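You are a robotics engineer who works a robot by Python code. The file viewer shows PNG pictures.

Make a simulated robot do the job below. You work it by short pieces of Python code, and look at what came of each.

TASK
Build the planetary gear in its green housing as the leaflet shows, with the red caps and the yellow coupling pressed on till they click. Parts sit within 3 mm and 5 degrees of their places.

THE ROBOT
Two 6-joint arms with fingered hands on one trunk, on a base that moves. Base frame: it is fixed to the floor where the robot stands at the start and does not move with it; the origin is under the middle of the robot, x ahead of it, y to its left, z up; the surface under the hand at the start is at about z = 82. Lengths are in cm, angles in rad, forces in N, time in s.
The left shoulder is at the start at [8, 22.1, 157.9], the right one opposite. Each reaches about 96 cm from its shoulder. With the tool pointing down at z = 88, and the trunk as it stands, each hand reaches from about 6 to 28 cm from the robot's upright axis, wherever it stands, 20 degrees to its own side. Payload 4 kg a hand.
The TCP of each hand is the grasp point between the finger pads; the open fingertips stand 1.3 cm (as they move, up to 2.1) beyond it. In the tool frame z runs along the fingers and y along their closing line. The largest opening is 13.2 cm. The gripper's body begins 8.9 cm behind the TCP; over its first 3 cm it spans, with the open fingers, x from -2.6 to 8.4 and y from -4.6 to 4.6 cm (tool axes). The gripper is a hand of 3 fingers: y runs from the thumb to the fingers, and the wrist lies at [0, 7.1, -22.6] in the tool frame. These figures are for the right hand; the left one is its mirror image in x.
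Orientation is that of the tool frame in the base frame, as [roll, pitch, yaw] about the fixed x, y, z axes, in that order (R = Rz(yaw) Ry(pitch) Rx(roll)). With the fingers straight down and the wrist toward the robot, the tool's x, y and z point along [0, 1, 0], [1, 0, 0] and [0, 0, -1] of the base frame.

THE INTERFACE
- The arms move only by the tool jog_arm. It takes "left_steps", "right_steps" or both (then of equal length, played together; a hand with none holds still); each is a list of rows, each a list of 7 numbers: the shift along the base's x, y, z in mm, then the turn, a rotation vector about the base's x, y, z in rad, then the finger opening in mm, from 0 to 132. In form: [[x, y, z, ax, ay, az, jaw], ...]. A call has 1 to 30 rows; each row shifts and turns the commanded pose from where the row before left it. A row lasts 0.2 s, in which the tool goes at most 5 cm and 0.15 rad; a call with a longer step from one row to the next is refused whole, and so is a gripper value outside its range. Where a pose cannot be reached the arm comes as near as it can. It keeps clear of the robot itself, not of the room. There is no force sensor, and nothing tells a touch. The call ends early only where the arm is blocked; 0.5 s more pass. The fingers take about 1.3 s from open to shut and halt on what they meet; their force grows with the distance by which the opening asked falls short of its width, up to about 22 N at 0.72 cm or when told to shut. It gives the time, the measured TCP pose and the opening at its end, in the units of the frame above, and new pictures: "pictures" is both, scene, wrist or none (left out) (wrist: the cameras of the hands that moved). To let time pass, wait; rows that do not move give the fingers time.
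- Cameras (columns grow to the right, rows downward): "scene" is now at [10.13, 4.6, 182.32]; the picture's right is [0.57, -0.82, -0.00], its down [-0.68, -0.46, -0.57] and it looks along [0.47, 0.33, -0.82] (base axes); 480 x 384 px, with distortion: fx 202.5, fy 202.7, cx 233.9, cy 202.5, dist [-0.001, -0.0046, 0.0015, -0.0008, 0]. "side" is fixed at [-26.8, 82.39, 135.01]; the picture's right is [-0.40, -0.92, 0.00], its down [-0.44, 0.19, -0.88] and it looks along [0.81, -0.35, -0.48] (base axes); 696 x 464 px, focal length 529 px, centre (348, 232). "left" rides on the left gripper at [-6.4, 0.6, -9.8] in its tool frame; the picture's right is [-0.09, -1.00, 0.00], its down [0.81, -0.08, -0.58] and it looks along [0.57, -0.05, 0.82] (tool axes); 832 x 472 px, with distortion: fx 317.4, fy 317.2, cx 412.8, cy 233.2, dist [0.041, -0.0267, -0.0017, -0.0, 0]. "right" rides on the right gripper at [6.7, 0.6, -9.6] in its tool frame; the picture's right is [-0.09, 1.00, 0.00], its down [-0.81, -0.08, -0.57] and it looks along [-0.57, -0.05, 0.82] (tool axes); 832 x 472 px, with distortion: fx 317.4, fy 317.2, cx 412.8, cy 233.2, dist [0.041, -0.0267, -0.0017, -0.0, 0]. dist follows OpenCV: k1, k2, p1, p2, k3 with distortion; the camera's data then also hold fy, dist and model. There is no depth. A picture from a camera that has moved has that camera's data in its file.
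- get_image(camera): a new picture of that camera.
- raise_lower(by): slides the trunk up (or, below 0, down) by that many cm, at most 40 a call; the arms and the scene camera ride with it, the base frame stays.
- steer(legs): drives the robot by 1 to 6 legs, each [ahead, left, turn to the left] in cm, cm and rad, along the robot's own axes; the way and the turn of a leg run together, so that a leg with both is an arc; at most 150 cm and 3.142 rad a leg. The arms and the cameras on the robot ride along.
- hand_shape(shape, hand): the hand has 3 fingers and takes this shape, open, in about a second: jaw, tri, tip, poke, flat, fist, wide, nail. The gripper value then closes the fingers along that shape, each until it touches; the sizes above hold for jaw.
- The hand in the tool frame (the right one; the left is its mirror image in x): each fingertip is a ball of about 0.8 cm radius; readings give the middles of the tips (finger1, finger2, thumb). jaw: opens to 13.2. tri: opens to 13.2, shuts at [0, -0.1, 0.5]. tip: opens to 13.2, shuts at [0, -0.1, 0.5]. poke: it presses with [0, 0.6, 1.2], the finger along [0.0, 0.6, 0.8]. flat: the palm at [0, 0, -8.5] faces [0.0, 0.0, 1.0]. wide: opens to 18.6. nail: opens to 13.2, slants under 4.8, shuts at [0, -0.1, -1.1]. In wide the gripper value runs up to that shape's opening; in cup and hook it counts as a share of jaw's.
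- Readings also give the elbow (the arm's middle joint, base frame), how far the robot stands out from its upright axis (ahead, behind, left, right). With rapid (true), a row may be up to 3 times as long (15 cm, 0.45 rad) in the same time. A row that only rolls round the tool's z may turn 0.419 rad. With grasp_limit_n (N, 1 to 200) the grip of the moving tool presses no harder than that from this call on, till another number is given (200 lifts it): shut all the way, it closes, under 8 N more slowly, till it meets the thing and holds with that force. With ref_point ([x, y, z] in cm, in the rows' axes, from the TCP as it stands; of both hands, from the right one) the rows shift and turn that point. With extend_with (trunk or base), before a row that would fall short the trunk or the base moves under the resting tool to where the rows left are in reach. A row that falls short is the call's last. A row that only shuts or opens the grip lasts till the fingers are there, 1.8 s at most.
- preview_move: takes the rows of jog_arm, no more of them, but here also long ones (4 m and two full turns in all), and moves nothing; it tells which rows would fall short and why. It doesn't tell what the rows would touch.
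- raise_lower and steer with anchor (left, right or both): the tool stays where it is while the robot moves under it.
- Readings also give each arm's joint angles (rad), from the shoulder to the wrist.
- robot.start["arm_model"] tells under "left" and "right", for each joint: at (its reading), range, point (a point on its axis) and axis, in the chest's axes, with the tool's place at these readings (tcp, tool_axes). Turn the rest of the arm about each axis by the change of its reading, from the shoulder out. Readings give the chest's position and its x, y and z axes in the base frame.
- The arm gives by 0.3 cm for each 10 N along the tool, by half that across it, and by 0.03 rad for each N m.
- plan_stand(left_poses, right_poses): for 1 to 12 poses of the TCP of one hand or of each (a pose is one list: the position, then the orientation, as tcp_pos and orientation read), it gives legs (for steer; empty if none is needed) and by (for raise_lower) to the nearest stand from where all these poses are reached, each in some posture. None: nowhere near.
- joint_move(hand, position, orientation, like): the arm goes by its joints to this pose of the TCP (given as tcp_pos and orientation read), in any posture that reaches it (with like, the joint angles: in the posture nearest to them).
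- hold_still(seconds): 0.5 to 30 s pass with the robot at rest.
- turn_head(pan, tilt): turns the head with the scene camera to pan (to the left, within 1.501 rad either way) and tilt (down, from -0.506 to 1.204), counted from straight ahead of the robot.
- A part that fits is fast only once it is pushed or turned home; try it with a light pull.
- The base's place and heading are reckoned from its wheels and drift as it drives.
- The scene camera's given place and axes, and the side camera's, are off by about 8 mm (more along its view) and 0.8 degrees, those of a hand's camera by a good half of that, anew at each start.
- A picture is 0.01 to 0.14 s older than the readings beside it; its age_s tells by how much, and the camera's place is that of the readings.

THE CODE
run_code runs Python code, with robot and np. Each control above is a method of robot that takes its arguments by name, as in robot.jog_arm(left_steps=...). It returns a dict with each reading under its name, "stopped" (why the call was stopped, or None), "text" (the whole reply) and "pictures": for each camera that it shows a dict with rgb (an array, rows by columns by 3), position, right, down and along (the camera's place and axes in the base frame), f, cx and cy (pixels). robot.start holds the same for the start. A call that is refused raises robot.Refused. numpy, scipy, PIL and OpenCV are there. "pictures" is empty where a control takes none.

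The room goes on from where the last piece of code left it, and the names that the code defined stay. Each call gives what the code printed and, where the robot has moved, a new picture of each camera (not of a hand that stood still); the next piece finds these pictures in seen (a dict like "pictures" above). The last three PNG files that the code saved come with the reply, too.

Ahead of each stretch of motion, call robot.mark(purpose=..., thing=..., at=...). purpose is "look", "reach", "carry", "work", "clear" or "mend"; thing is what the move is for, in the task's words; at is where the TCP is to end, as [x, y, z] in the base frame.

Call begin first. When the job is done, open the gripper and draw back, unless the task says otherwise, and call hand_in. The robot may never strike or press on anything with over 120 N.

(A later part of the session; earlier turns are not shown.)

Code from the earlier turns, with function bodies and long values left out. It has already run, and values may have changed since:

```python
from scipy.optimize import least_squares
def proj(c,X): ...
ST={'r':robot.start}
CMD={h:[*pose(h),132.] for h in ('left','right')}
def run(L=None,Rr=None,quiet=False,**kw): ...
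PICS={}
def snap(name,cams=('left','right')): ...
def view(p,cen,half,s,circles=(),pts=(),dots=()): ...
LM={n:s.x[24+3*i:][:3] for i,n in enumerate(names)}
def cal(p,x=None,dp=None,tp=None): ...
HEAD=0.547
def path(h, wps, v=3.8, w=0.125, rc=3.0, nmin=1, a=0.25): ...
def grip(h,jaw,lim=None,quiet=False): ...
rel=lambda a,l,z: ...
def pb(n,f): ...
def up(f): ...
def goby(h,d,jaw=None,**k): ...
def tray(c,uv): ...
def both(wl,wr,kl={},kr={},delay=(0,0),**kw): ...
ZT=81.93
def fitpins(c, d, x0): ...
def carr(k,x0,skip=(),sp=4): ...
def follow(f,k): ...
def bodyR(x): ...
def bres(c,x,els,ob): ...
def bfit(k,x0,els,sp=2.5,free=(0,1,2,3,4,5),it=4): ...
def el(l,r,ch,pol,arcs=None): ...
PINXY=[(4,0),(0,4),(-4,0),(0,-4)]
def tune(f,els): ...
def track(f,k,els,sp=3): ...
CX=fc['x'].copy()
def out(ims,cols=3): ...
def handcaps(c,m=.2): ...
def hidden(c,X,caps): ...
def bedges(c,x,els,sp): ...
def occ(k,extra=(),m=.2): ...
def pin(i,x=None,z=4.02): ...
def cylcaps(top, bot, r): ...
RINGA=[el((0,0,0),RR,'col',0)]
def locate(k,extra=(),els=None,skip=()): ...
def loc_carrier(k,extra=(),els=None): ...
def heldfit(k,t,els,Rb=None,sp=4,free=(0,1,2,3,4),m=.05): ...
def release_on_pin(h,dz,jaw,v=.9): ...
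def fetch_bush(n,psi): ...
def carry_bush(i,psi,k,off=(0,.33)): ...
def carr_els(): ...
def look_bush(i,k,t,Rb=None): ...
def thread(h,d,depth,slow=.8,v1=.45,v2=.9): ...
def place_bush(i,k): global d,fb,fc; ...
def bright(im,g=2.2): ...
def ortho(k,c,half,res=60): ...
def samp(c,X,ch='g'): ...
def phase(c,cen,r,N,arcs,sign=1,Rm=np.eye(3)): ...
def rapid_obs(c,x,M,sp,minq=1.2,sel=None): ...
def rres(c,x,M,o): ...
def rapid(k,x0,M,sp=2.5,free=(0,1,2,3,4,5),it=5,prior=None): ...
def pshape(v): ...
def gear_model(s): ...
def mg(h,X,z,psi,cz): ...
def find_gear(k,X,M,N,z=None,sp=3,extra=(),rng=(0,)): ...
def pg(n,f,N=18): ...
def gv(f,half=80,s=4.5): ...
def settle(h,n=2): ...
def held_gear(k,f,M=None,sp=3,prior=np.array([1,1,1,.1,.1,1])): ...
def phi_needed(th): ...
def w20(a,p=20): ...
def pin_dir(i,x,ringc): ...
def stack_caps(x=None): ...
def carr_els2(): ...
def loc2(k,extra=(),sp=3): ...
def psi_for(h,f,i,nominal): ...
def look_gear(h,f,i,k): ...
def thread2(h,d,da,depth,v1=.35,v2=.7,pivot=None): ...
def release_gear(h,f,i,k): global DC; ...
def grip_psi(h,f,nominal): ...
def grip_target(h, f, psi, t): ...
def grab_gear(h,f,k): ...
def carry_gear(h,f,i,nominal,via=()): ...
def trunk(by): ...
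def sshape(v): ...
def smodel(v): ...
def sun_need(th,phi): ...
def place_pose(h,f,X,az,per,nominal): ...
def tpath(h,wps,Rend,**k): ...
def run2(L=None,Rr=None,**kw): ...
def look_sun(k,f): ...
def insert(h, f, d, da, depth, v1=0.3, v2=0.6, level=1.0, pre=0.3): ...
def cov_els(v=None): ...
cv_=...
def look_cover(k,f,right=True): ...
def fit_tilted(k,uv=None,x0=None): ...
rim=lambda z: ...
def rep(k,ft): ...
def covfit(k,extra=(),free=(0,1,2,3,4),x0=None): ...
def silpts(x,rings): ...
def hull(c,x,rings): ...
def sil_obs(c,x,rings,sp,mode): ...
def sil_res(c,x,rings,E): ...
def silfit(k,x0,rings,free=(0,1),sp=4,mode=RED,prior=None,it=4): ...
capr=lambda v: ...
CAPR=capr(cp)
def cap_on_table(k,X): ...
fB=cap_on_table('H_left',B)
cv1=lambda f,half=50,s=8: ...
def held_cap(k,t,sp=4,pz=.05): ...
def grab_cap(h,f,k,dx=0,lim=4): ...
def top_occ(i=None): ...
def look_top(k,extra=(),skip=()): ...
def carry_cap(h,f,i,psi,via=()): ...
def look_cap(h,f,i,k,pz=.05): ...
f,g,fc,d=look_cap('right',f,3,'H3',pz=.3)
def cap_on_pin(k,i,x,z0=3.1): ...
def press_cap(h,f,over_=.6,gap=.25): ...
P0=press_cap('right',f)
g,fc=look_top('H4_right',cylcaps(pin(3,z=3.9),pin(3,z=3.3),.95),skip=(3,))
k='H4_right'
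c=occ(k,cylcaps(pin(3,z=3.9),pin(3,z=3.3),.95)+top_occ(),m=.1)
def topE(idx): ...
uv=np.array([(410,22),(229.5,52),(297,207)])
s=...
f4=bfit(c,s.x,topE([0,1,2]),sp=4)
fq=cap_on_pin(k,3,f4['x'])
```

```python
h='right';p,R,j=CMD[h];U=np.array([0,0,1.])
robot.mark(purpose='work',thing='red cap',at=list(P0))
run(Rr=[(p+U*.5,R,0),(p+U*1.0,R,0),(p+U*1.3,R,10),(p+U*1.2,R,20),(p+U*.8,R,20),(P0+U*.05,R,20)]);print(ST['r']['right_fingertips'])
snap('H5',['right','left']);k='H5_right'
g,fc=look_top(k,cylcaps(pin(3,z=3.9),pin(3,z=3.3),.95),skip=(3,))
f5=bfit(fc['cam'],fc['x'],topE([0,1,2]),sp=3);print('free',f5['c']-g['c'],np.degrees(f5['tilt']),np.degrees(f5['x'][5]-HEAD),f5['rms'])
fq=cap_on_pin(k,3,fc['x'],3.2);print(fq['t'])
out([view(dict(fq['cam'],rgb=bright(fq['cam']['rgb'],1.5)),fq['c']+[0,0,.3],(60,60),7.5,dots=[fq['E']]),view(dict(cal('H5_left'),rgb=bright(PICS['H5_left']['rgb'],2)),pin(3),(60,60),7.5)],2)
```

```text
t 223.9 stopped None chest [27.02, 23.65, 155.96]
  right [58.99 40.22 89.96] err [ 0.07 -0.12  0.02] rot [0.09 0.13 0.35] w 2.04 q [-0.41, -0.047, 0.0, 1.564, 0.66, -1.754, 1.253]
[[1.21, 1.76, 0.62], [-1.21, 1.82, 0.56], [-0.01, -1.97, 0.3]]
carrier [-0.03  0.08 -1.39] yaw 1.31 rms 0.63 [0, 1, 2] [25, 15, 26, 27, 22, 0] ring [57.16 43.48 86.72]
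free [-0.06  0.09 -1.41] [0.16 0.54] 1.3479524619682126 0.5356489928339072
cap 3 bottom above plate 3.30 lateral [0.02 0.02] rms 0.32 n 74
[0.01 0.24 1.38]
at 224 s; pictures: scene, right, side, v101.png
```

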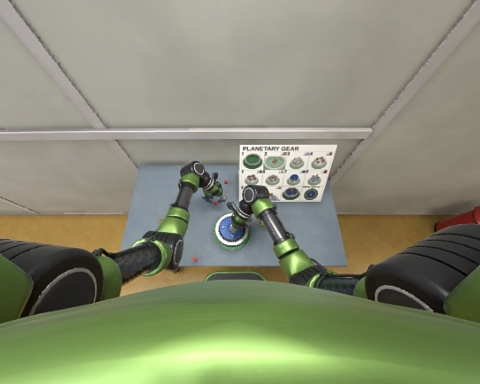

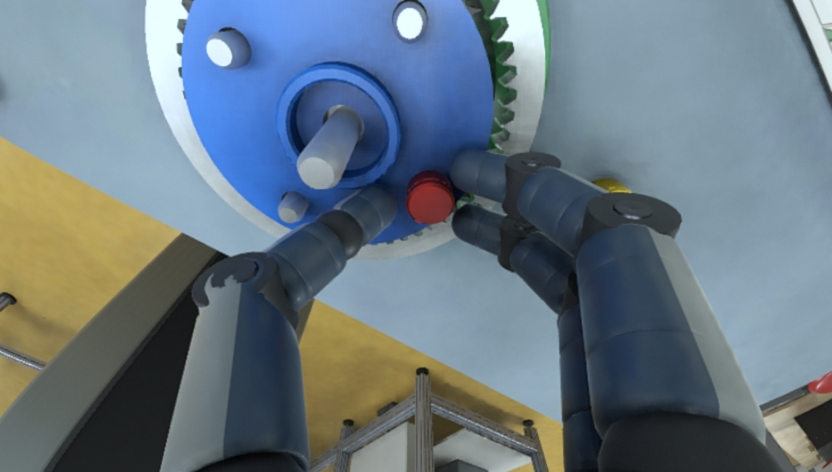

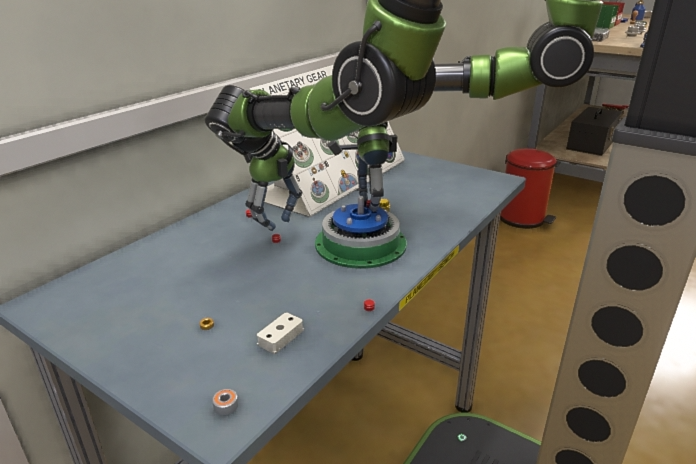

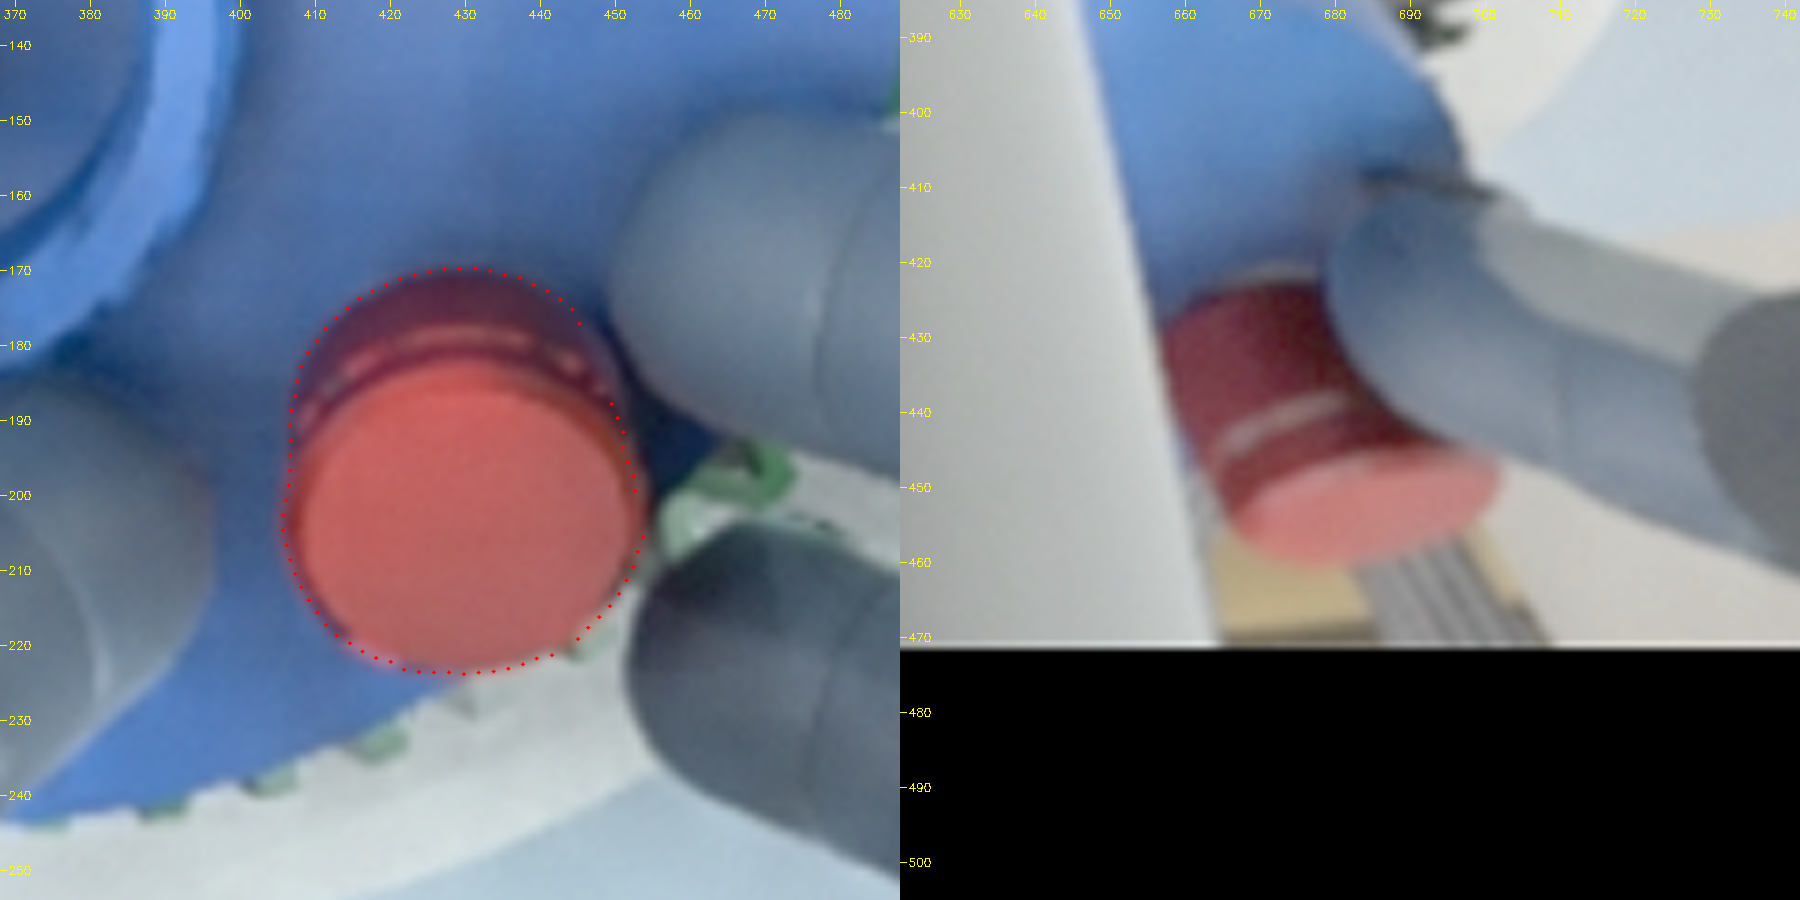

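```python
h='right';grip(h,0,2.5,quiet=True);settle(h,1)
goby(h,[0,0,.55],v=.25);print(ST['r']['right_fingertips'])
snap('H6',['right','left']);k='H6_right'
g,fc=look_top(k,cylcaps(pin(3,z=4.2),pin(3,z=3.3),.95),skip=(3,))
f5=bfit(fc['cam'],fc['x'],topE([0,1,2]),sp=4);print('free',f5['c']-g['c'],np.degrees(f5['tilt']),np.degrees(f5['x'][5]-HEAD),f5['rms'])
fq=cap_on_pin(k,3,fc['x'],3.5);print(fq['t'])
out([view(dict(fq['cam'],rgb=bright(fq['cam']['rgb'],1.5)),fq['c']+[0,0,.3],(60,60),7.5,dots=[fq['E']]),view(dict(cal('H6_left'),rgb=bright(PICS['H6_left']['rgb'],2)),pin(3),(60,60),7.5)],2)
```

```text
tips [[1.19, 1.45, 0.57], [-1.23, 1.2, 0.47], [0.03, -1.36, 0.4]]
t 226.4 stopped None chest [27.02, 23.64, 155.95]
  right [58.9  40.18 90.41] err [-0.02 -0.16 -0.08] rot [0.09 0.13 0.35] w 0.97 q [-0.412, -0.049, 0.0, 1.58, 0.661, -1.763, 1.262]
[[1.2, 1.54, 0.59], [-1.23, 1.2, 0.47], [0.03, -1.36, 0.4]]
carrier [-0.04  0.08 -1.39] yaw 1.41 rms 0.61 [0, 1, 2] [21, 14, 29, 33, 20, 0] ring [57.12 43.46 86.72]
free [-0.07  0.09 -1.42] [0.18 0.54] 1.4352456621297454 0.4967775392021025
cap 3 bottom above plate 3.30 lateral [0.04 0.01] rms 0.43 n 53
[0.05 0.3  1.79]
at 226 s; pictures: scene, right, side, v102.png
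```

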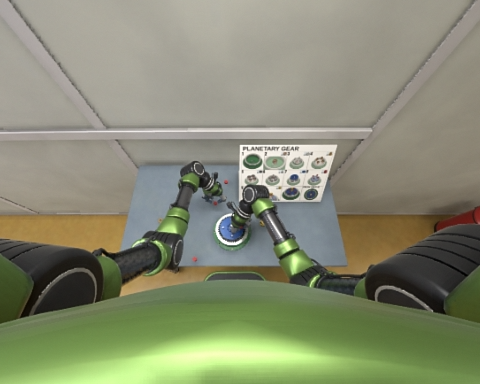

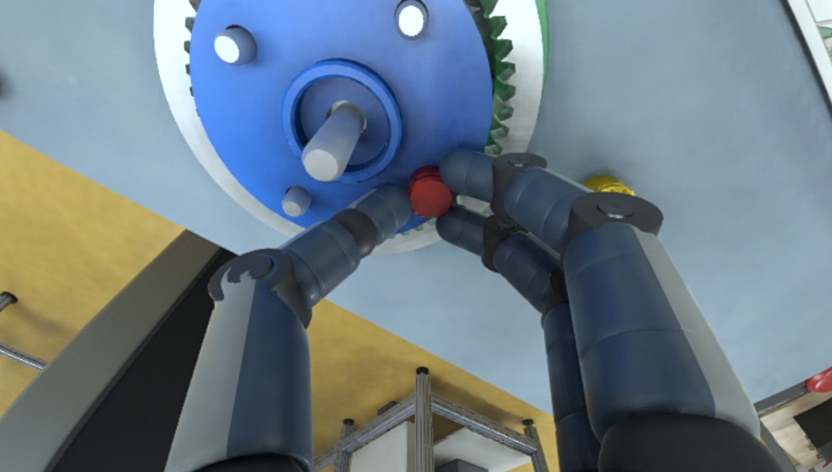

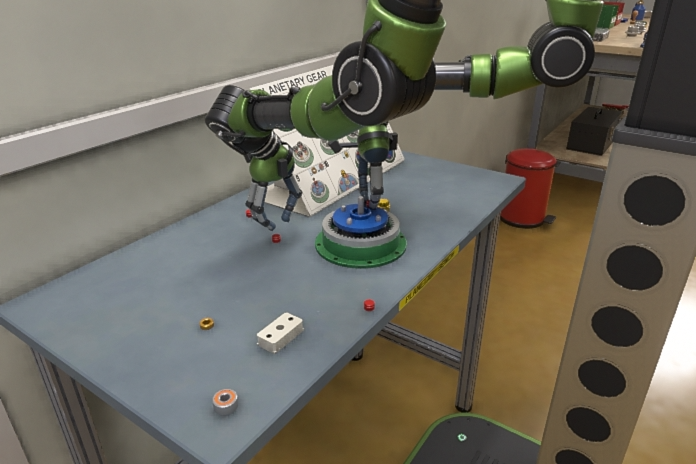

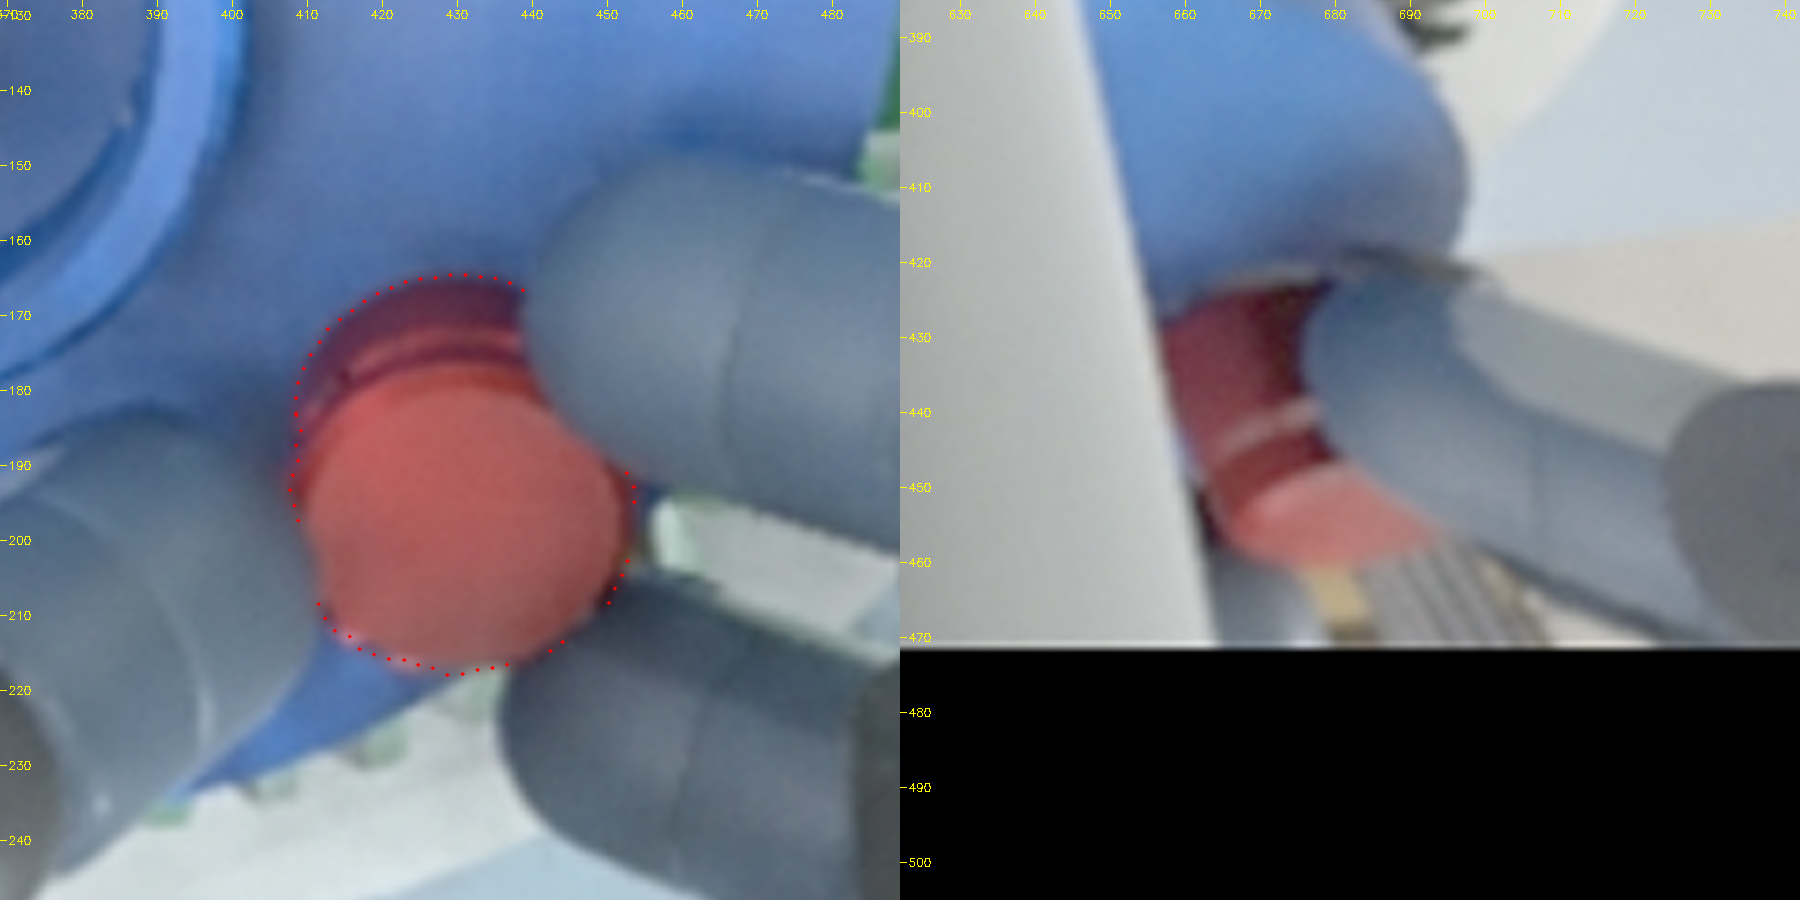

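```python
CAPPED=[3];CX[5]=fc['x'][5];CX[:3]=LM['ring']+[-.02,.04,-1.39]
robot.mark(purpose='clear',thing='red cap',at=list(rel(38,-22,91)))
p,R,j=CMD['right']
run(Rr=[(p,R,18)],quiet=True)
fBx=silfit('H6_left',np.r_[LM['capB'][:2],ZT,0,0,0],CAPR,free=(0,1),sp=6);pb('capB',fBx)
T=grip_target('left',fB,75,[.03,.23,1.50]);print(T,CMD['left'][0])
robot.mark(purpose='reach',thing='red cap',at=list(T))
Rr=path('right',[(np.r_[p[:2],93],None,18),(rel(38,-22,91),98,40)],v=3.6,rc=2)
L=path('left',[(T+[0,0,1.6],75,22),(T,75,22)],v=.7,rc=1)
run2(L,Rr)
snap('I',['left','right']);fB2=cap_on_table('I_left',fB['c']);print(ST['r']['left_fingertips']);out([cv1(fB2)])
```

```text
capB c [65.396, 58.704, 81.93] tool [-0.254, 0.265, 5.154] tilt [0.0, 0.0] rms 0.16 n 66
[65.6  58.46 83.33] [65.38 58.35 87.  ]
t 229.7 stopped None chest [26.93, 23.56, 155.91]
  left [65.65 58.27 83.44] err [ 0.05 -0.19  0.11] rot [-0.16  0.01  0.25] w 2.25 q [-0.127, 0.295, 0.0, 0.932, 0.707, -1.393, 1.244]
  right [70.26 24.53 90.98] err [ 0.05 -0.07 -0.02] rot [0.11 0.11 0.32] w 3.91 q [0.232, -0.227, 0.0, 1.763, 0.698, -1.606, 1.477]
cap c [65.406, 58.719, 82.053] tool [0.188, 0.369, 1.464] tilt [0.0, 0.0] rms 0.33 n 66
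[[-1.26, 1.91, 0.49], [1.17, 1.92, 0.52], [0.01, -1.97, 0.44]]
at 230 s; pictures: scene, right, left, side, v103.png
```

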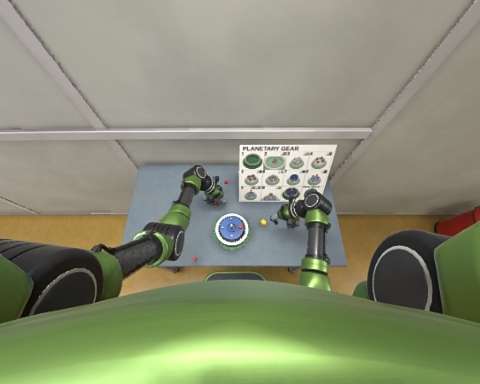

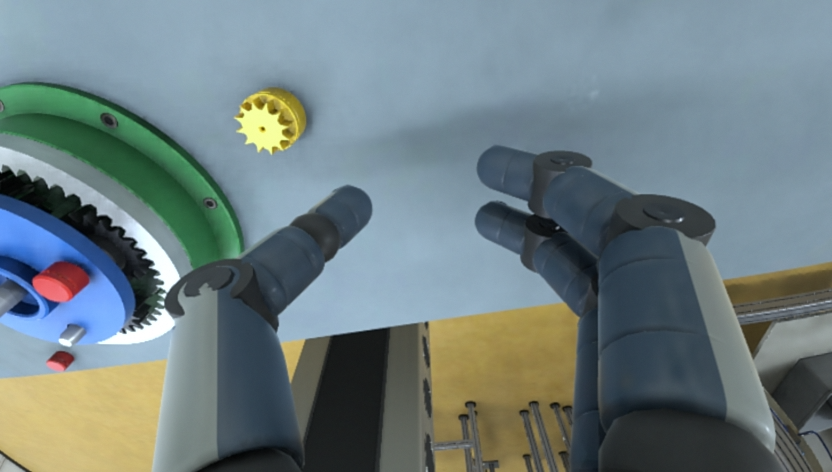

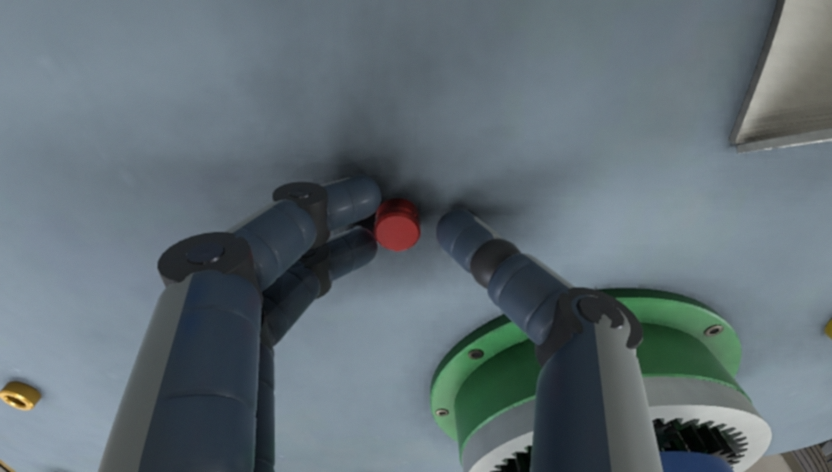

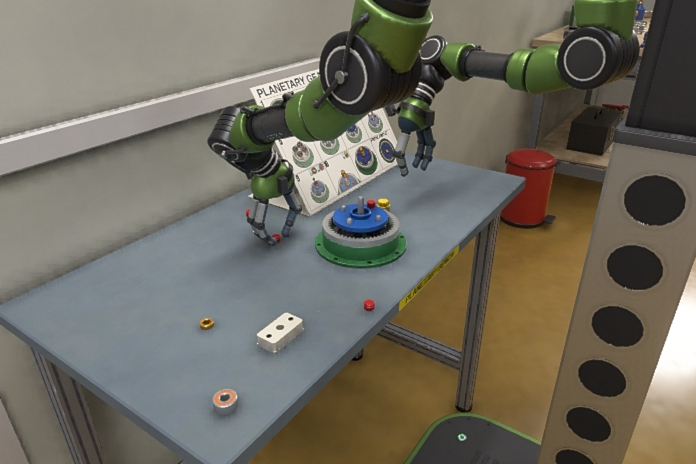

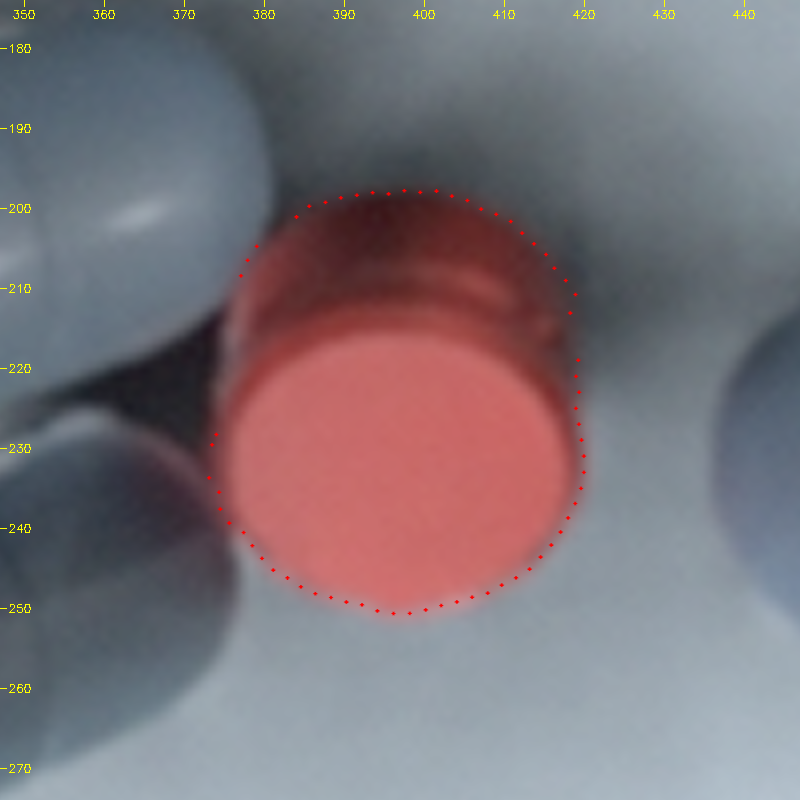

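```python
def grab_cap(h,f,k,dxy=(0,0),lim=4):
    p,R,j=CMD[h]
    if np.hypot(*dxy)>.1: run(**{'L' if h=='left' else 'Rr':[(p+R[:,:2]@np.array(dxy),R,j)]},quiet=True)
    grip(h,0,lim,quiet=True);settle(h,1)
    robot.mark(purpose='carry',thing='red cap',at=list(LM['ring']+[0,0,3.2]))
    goby(h,[0,0,1.2],v=.6);print(ST['r'][h+'_fingertips'])
    snap(k,[h]);return held_cap(k+'_'+h,[0.03,.2,1.56])
fB3=grab_cap('left',fB2,'I1',(.17,.12))
ok=abs(fB3['t'][2]-1.56)<.15 and np.abs(fB3['tt']).max()<6 and fB3['rms']<.7 and ST['r']['left_width']>.5
if ok:
    carry_cap('left',fB3,1,48)
    f,g,fc,d=look_cap('left',fB3,1,'I2')
else: out([cv1(fB3)])
```

```text
tips [[-1.15, 1.12, 0.49], [1.19, 1.3, 0.52], [0.05, -1.38, 0.34]]
t 233.0 stopped None chest [26.92, 23.56, 155.91]
  left [65.37 58.42 84.61] err [-0.04 -0.1   0.08] rot [-0.1   0.03  0.25] w 0.9 q [-0.126, 0.271, 0.0, 1.005, 0.7, -1.431, 1.274]
[[-1.15, 1.12, 0.49], [1.19, 1.3, 0.52], [0.07, -1.3, 0.46]]
held cap c [65.252, 58.62, 83.149] tool [0.085, 0.212, 1.446] tilt [2.4, -3.0] rms 0.65 n 49
t 234.9 stopped None chest [26.89, 23.53, 155.91]
  left [54.83 46.56 91.39] err [-0.16 -0.14  0.09] rot [-0.    0.18  0.31] w 0.89 q [-0.349, -0.086, 0.0, 1.642, 0.658, -1.805, 1.265]
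[[-1.15, 1.12, 0.49], [1.19, 1.3, 0.52], [0.07, -1.3, 0.46]]
held cap c [54.921, 46.82, 90.012] tool [0.048, 0.221, 1.41] tilt [2.0, -2.9] rms 0.52 n 51
carrier [ 0.01  0.08 -1.39] yaw 1.46 rms 0.70 [0, 2] [12, 25, 34, 8, 0] ring [57.14 43.58 86.78]
pin top - cap bottom [ 0.06  0.21 -0.6 ] tilt base [-2.45 -2.47]
at 235 s; pictures: scene, left, side, v104.png
```

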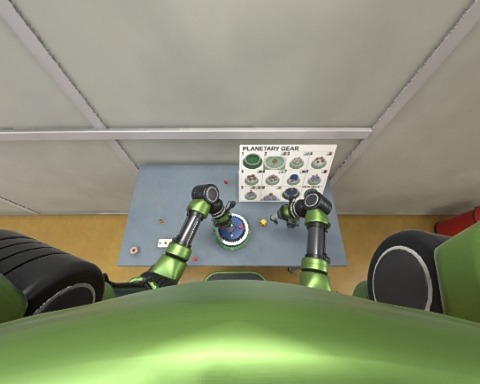

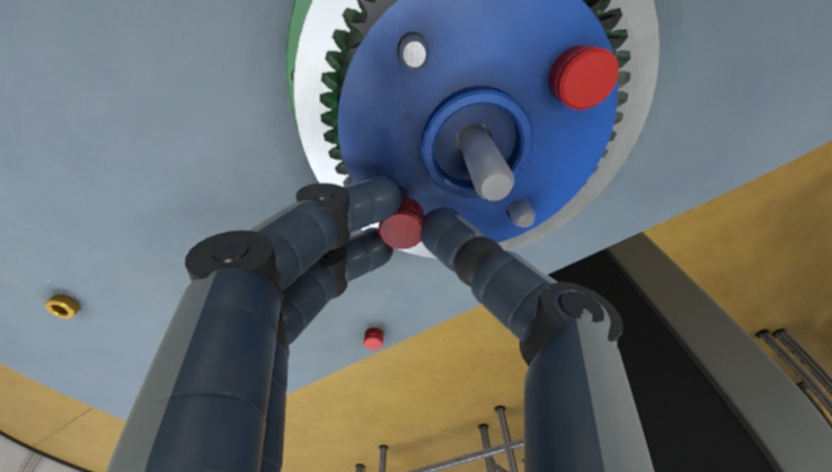

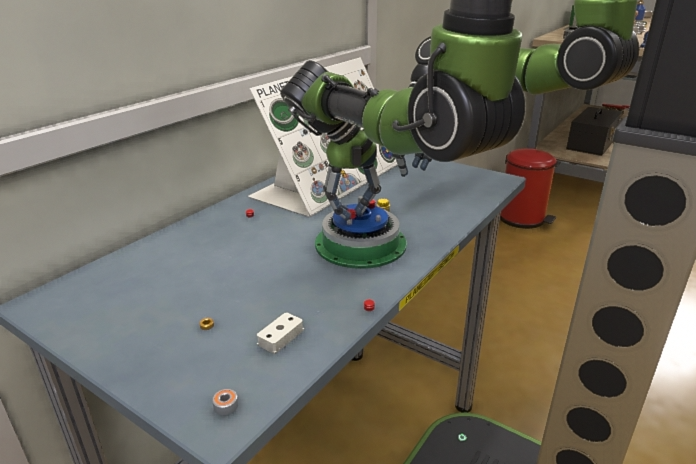

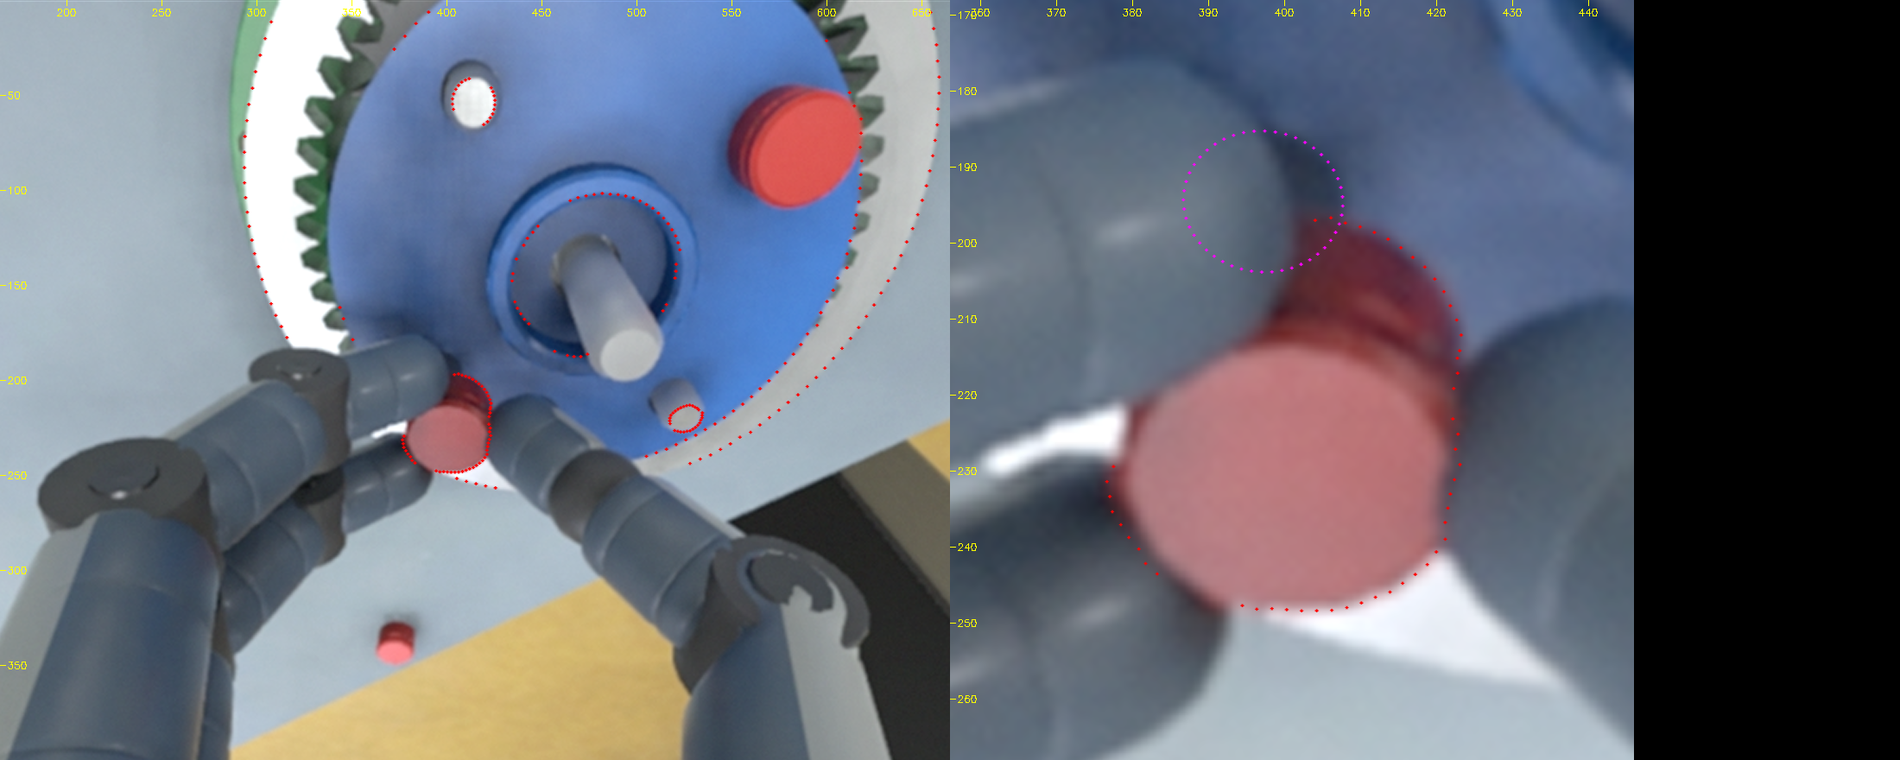

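```python
def held_cap(k,t,sp=4,pz=.02,grow=.02):
    c=occ(k,m=.02);x0=np.r_[c['tcp']+c['Rt']@np.array(t),0,0,0];RG=[(r+grow,z+(grow if z>0 else -grow)) for r,z in CAPR]
    f=silfit(c,x0,RG,free=(0,1),sp=sp)
    f=silfit(c,f['x'],RG,free=(0,1,2,3,4),sp=2,prior=np.array([1,1,pz,.015,.015,1]));pb('held cap',f);return f
CAPG=[(r+.015,z+(.015 if z>0 else -.015)) for r,z in CAPR]
def look_top(k,extra=(),skip=()):
    ex=top_occ()+list(extra)
    g=bfit(occ(k,ex+cylcaps(LM['ring']+[0,0,1.2],LM['ring']+[0,0,1.0],5.5)),np.r_[LM['ring'],0,0,0],RINGA,sp=5,free=(0,1,2))
    x=CX.copy();x[:3]=CX[:3]-LM['ring']+g['c'];c=occ(k,ex,m=.1);c2=occ(k,ex[:1]+list(extra),m=.1);O={};Es=[]
    for j in range(4):
        if j in skip: continue
        try:
            if j in CAPPED:
                f=silfit(c2,np.r_[pin(j,x,3.26),0,0,0],CAPG,free=(0,1),sp=5);good=len(f['E'])>25
            else:
                f=bfit(c,np.r_[pin(j,x),0,0,0],[el([0,0,0],.35,'g',0)],sp=4,free=(0,1));good=(abs(f['rs'][0])<.7).sum()>=14
            if good: O[j]=f['c'][:2];Es.append(f['E'])
        except Exception as e: pass
    fcv=bfit(c,x,topE([]),sp=3,free=(0,1));Es.append(fcv['E'])
    def res(y):
        xx=np.r_[y[:2],x[2],0,0,y[2]]
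        return np.r_[np.concatenate([(pin(j,xx)[:2]-v)/(.04 if j in CAPPED else .025) for j,v in O.items()]+[[]]),(y[:2]-fcv['c'][:2])/.06,(y[2]-x[5])/.05]
    y=least_squares(res,x[[0,1,5]]).x;xx=np.r_[y[:2],x[2],0,0,y[2]]
    print('carrier',xx[:3]-g['c'],'yaw %.2f'%np.degrees(y[2]-HEAD),{j:(v-pin(j,xx)[:2]).round(2).tolist() for j,v in O.items()},'cover',(fcv['c']-xx[:3])[:2],'ring',g['c'])
    return g,dict(x=xx,c=xx[:3],E=np.vstack(Es),cam=c)
def look_cap(h,f,i,k,pz=.02,t=None,new=True):
    if new: snap(k,[h])
    k+='_'+h
    f=held_cap(k,f['t'] if t is None else t,pz=pz);g,fc=look_top(k,cylcaps(f['c']+[0,0,.9],f['c']+[0,0,.3],.95),skip=(i,))
    d=pin(i,fc['x'])-f['c'];print('pin top - cap bottom',d,'tilt base',np.degrees(f['tilt']))
    out([view(dict(f['cam'],rgb=bright(f['cam']['rgb'],1.3)),(415,200),(250,200),2.2,dots=[f['E'],g['E'],fc['E']]),view(dict(f['cam'],rgb=bright(f['cam']['rgb'],1.5)),f['c']+[0,0,.3],(45,50),8.8,dots=[f['E']],circles=[(pin(i,fc['x'],3.0),.47)])],2)
    return f,g,fc,d
f,g,fc,d=look_cap('left',fB3,1,'I2',t=[.1,.22,1.55],new=False)
```

```text
held cap c [54.806, 46.851, 89.854] tool [0.166, 0.23, 1.568] tilt [1.2, -0.6] rms 0.63 n 47
carrier [-0.02  0.09 -1.39] yaw 1.53 {0: [-0.0, -0.0], 2: [0.0, 0.0], 3: [-0.0, -0.0]} cover [-0.    0.02] ring [57.14 43.58 86.78]
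pin top - cap bottom [ 0.14  0.18 -0.45] tilt base [-1.29 -0.42]
at 235 s; pictures: v105.png
```

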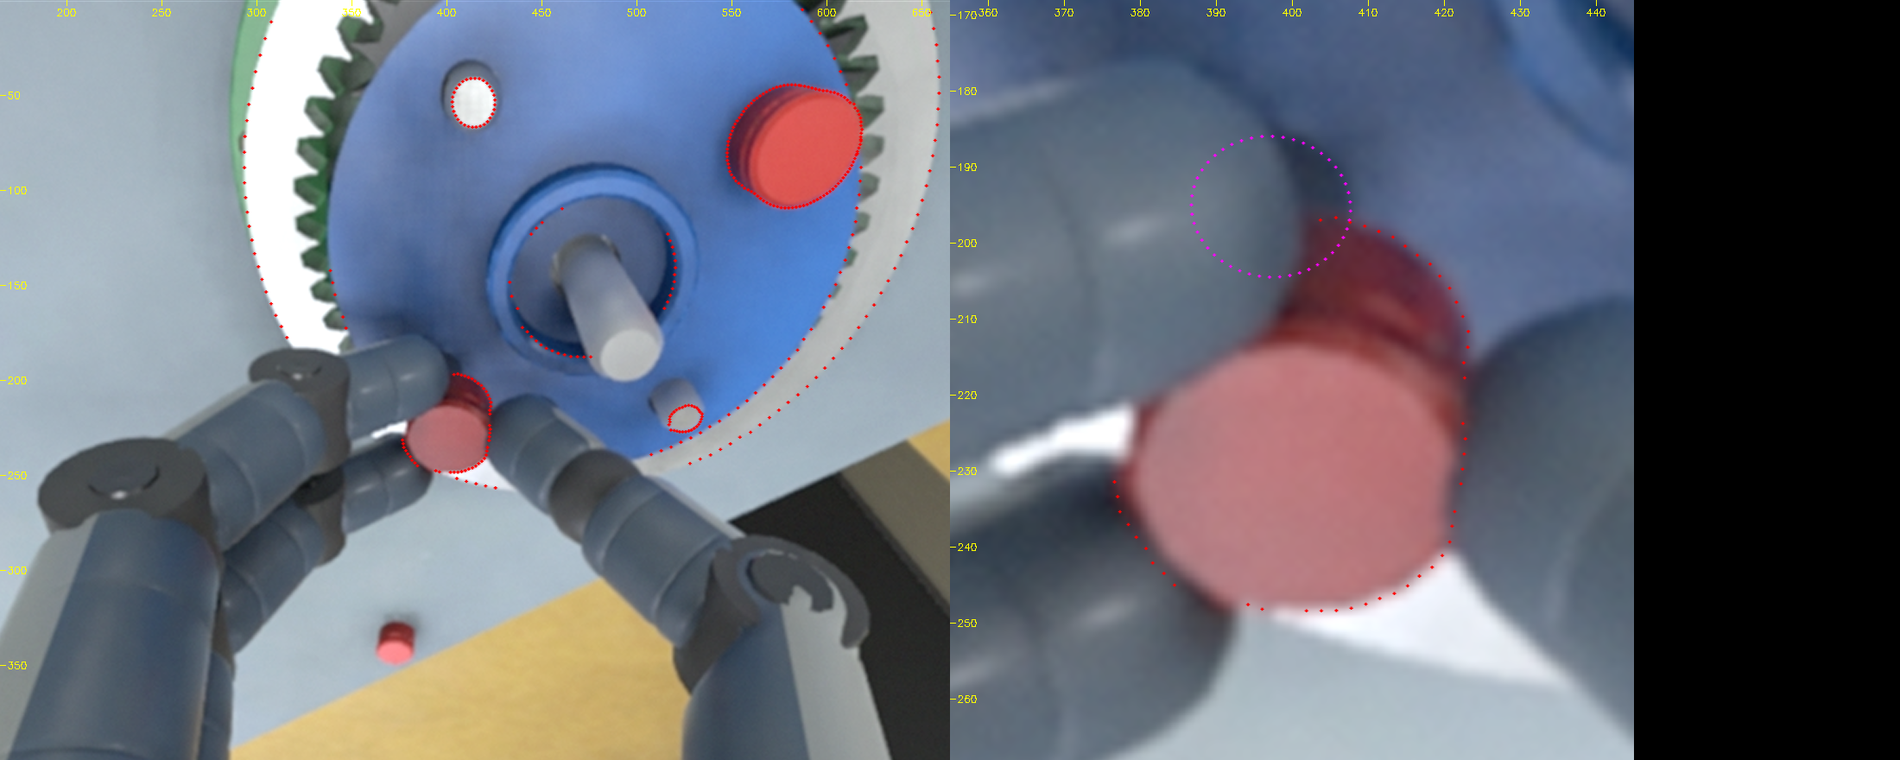

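```python
run(L=insert('left',f,np.array([.12,.18,-.47]),0,.7,v1=.25,level=0));print(ST['r']['left_fingertips'])
f,g,fc,d=look_cap('left',f,1,'I3',pz=.04)
```

```text
t 236.6 stopped None chest [26.82, 23.59, 155.92]
  left [55.08 46.67 90.29] err [-0.03 -0.21  0.16] rot [-0.18  0.15  0.31] w 0.84 q [-0.344, -0.07, 0.0, 1.592, 0.654, -1.78, 1.239]
[[-1.15, 1.12, 0.49], [1.19, 1.3, 0.52], [0.01, -1.4, 0.4]]
held cap c [54.977, 47.034, 88.603] tool [0.248, 0.204, 1.599] tilt [1.2, -0.6] rms 0.54 n 53
carrier [-0.    0.09 -1.39] yaw 1.13 {0: [-0.0, -0.0], 2: [0.01, 0.0], 3: [-0.0, -0.0]} cover [-0.01  0.02] ring [57.14 43.54 86.74]
pin top - cap bottom [ 0.01 -0.03  0.77] tilt base [-1.3  -0.38]
at 237 s; pictures: scene, left, side, v106.png
```

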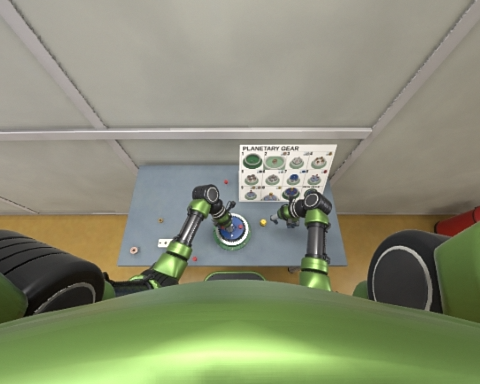

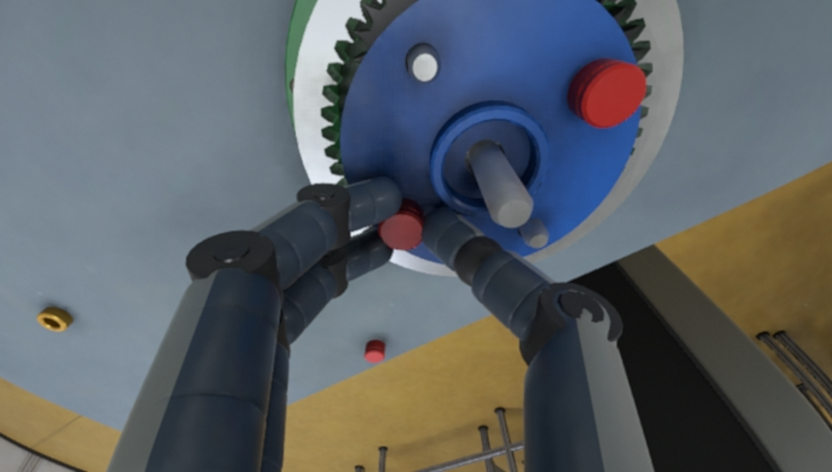

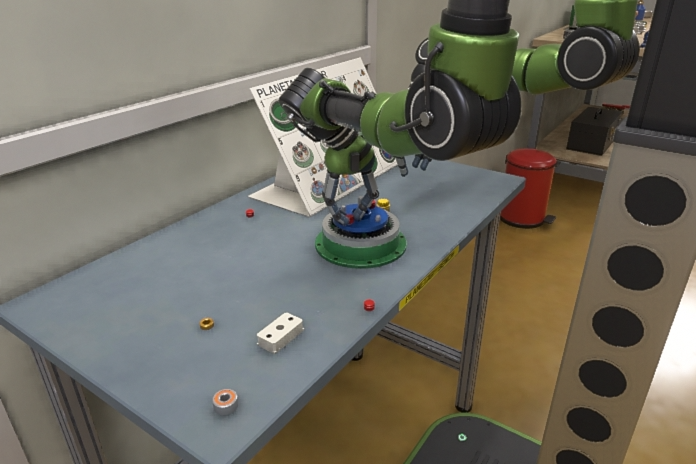

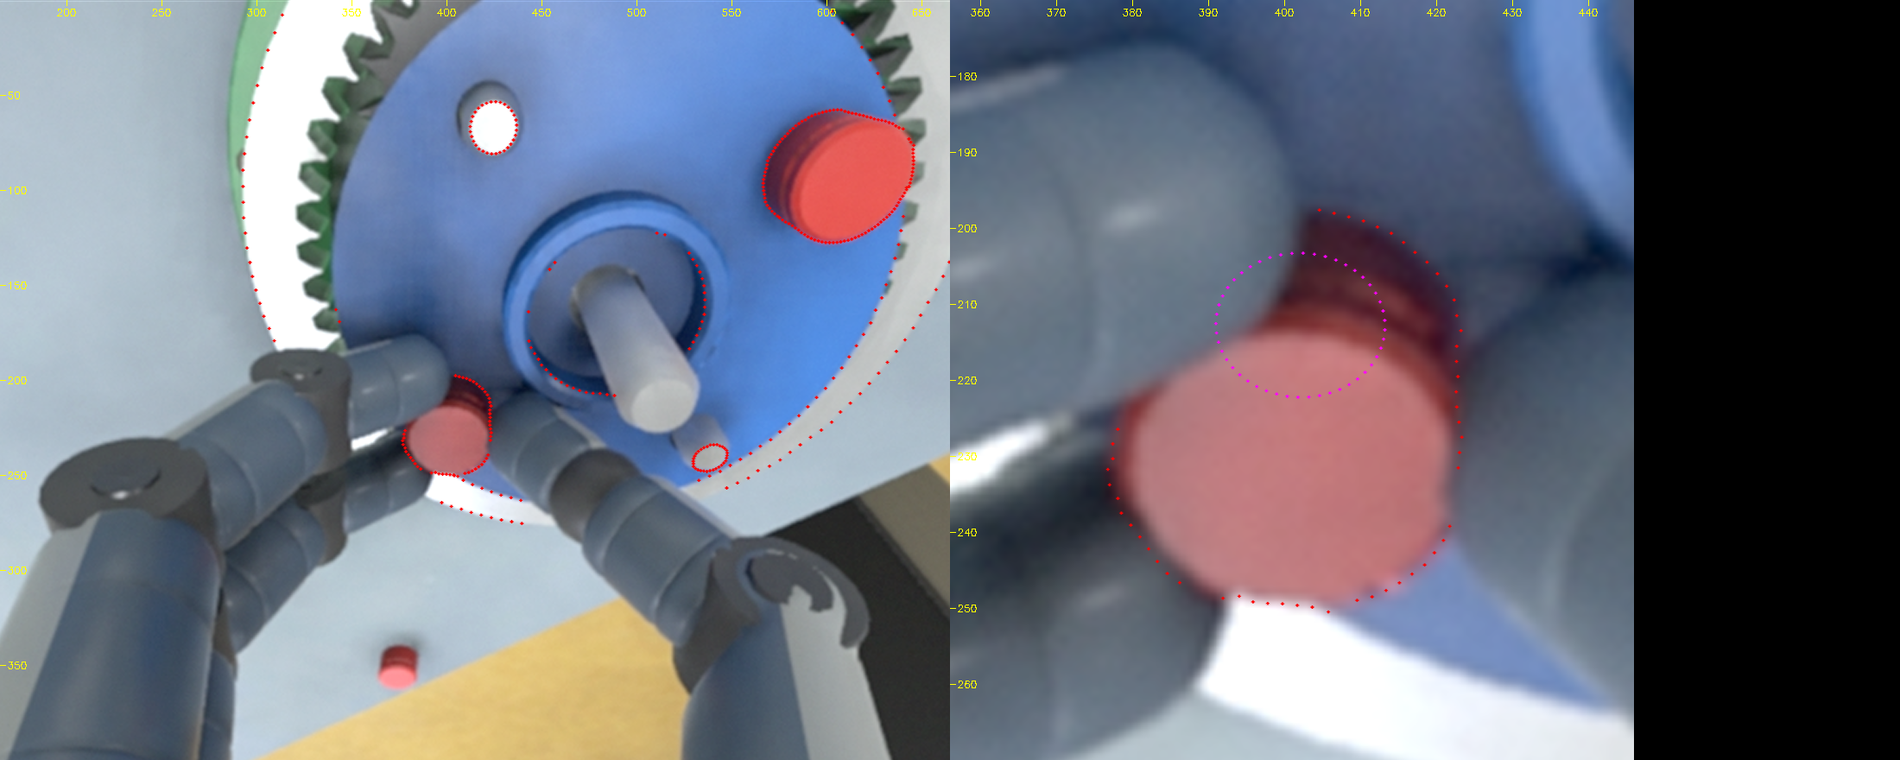

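```python
def cap_on_pin(k,i,x,z0=3.26):
    c=occ(k,[(LM['ring']+[0,0,1.5],LM['ring']+[0,0,5.2],.6)],m=.02)
    f=silfit(c,np.r_[pin(i,x,z0),0,0,0],CAPG,free=(0,1,2),sp=5,prior=np.array([.015,.015,1,1,1,1]));print('cap',i,'bottom above plate %.2f'%(f['c'][2]-x[2]),'lateral',(f['c']-pin(i,x))[:2],'tool',f['t'],'rms %.2f n %d'%(f['rms'],len(f['E'])));return f
def push_pull(h,i,k,push=.8,lim=14,pull=.5):
    p,R,j=CMD[h];key='L' if h=='left' else 'Rr'
    robot.mark(purpose='work',thing='red cap',at=list(p-U*push))
    run(**{key:[(p,R,0)]+[(p-U*push*s_,R,0) for s_ in (.25,.55,.85,1,1)]},grasp_limit_n=lim);print(ST['r'][h+'_fingertips'])
    snap(k+'a',[h]);c=cal(k+'a_'+h);z_=c['tcp'][2]
    run(**{key:[(p-U*push*.5,R,0),(p-U*.1,R,0)]},quiet=True)
    run(**{key:[(p-U*.1,R,0)]+[(p+U*pull*s_,R,0) for s_ in (.3,.7,1)]},grasp_limit_n=3);print(ST['r'][h+'_fingertips'])
    snap(k,[h]);g,fc=look_top(k+'_'+h,cylcaps(pin(i,z=4.4),pin(i,z=3.3),.95),skip=(i,))
    fq=cap_on_pin(k+'_'+h,i,fc['x'],3.45)
    out([view(dict(c,rgb=bright(c['rgb'],1.3)),(415,190),(200,150),2.2),view(dict(fq['cam'],rgb=bright(fq['cam']['rgb'],1.3)),(415,190),(200,150),2.2,dots=[fq['E'],fc['E']])],2)
    return g,fc,fq
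g,fc,fq=push_pull('left',1,'I4')
```

```text
t 238.4 stopped None chest [26.69, 23.32, 155.9]
  left [55.01 46.6  89.69] err [-0.1  -0.28  0.36] rot [-0.03  0.01  0.31] w 0.3 q [-0.344, -0.07, 0.0, 1.576, 0.654, -1.765, 1.227]
[[-1.19, -0.2, 0.02], [1.15, 0.04, 0.08], [0.0, -0.23, -0.05]]
t 240.9 stopped None chest [26.75, 23.53, 155.91]
  left [55.08 46.81 90.77] err [-0.03 -0.07  0.14] rot [-0.04  0.3   0.37] w 0.0 q [-0.342, -0.075, 0.0, 1.614, 0.656, -1.794, 1.25]
[[-1.17, -0.02, 0.24], [1.23, 0.08, 0.35], [0.01, -0.16, 0.21]]
carrier [-0.    0.07 -1.39] yaw -1.83 {3: [-0.02, 0.01]} cover [ 0.04 -0.02] ring [57.11 43.64 86.7 ]
numpy/_core/fromnumeric.py:3860: RuntimeWarning: Mean of empty slice.
  return _methods._mean(a, axis=axis, dtype=dtype,
numpy/_core/_methods.py:144: RuntimeWarning: invalid value encountered in scalar divide
  ret = ret.dtype.type(ret / rcount)
cap 1 bottom above plate 3.45 lateral [0. 0.] tool [0.05 0.28 2.01] rms nan n 0
at 241 s; pictures: scene, left, side, v107.png
```

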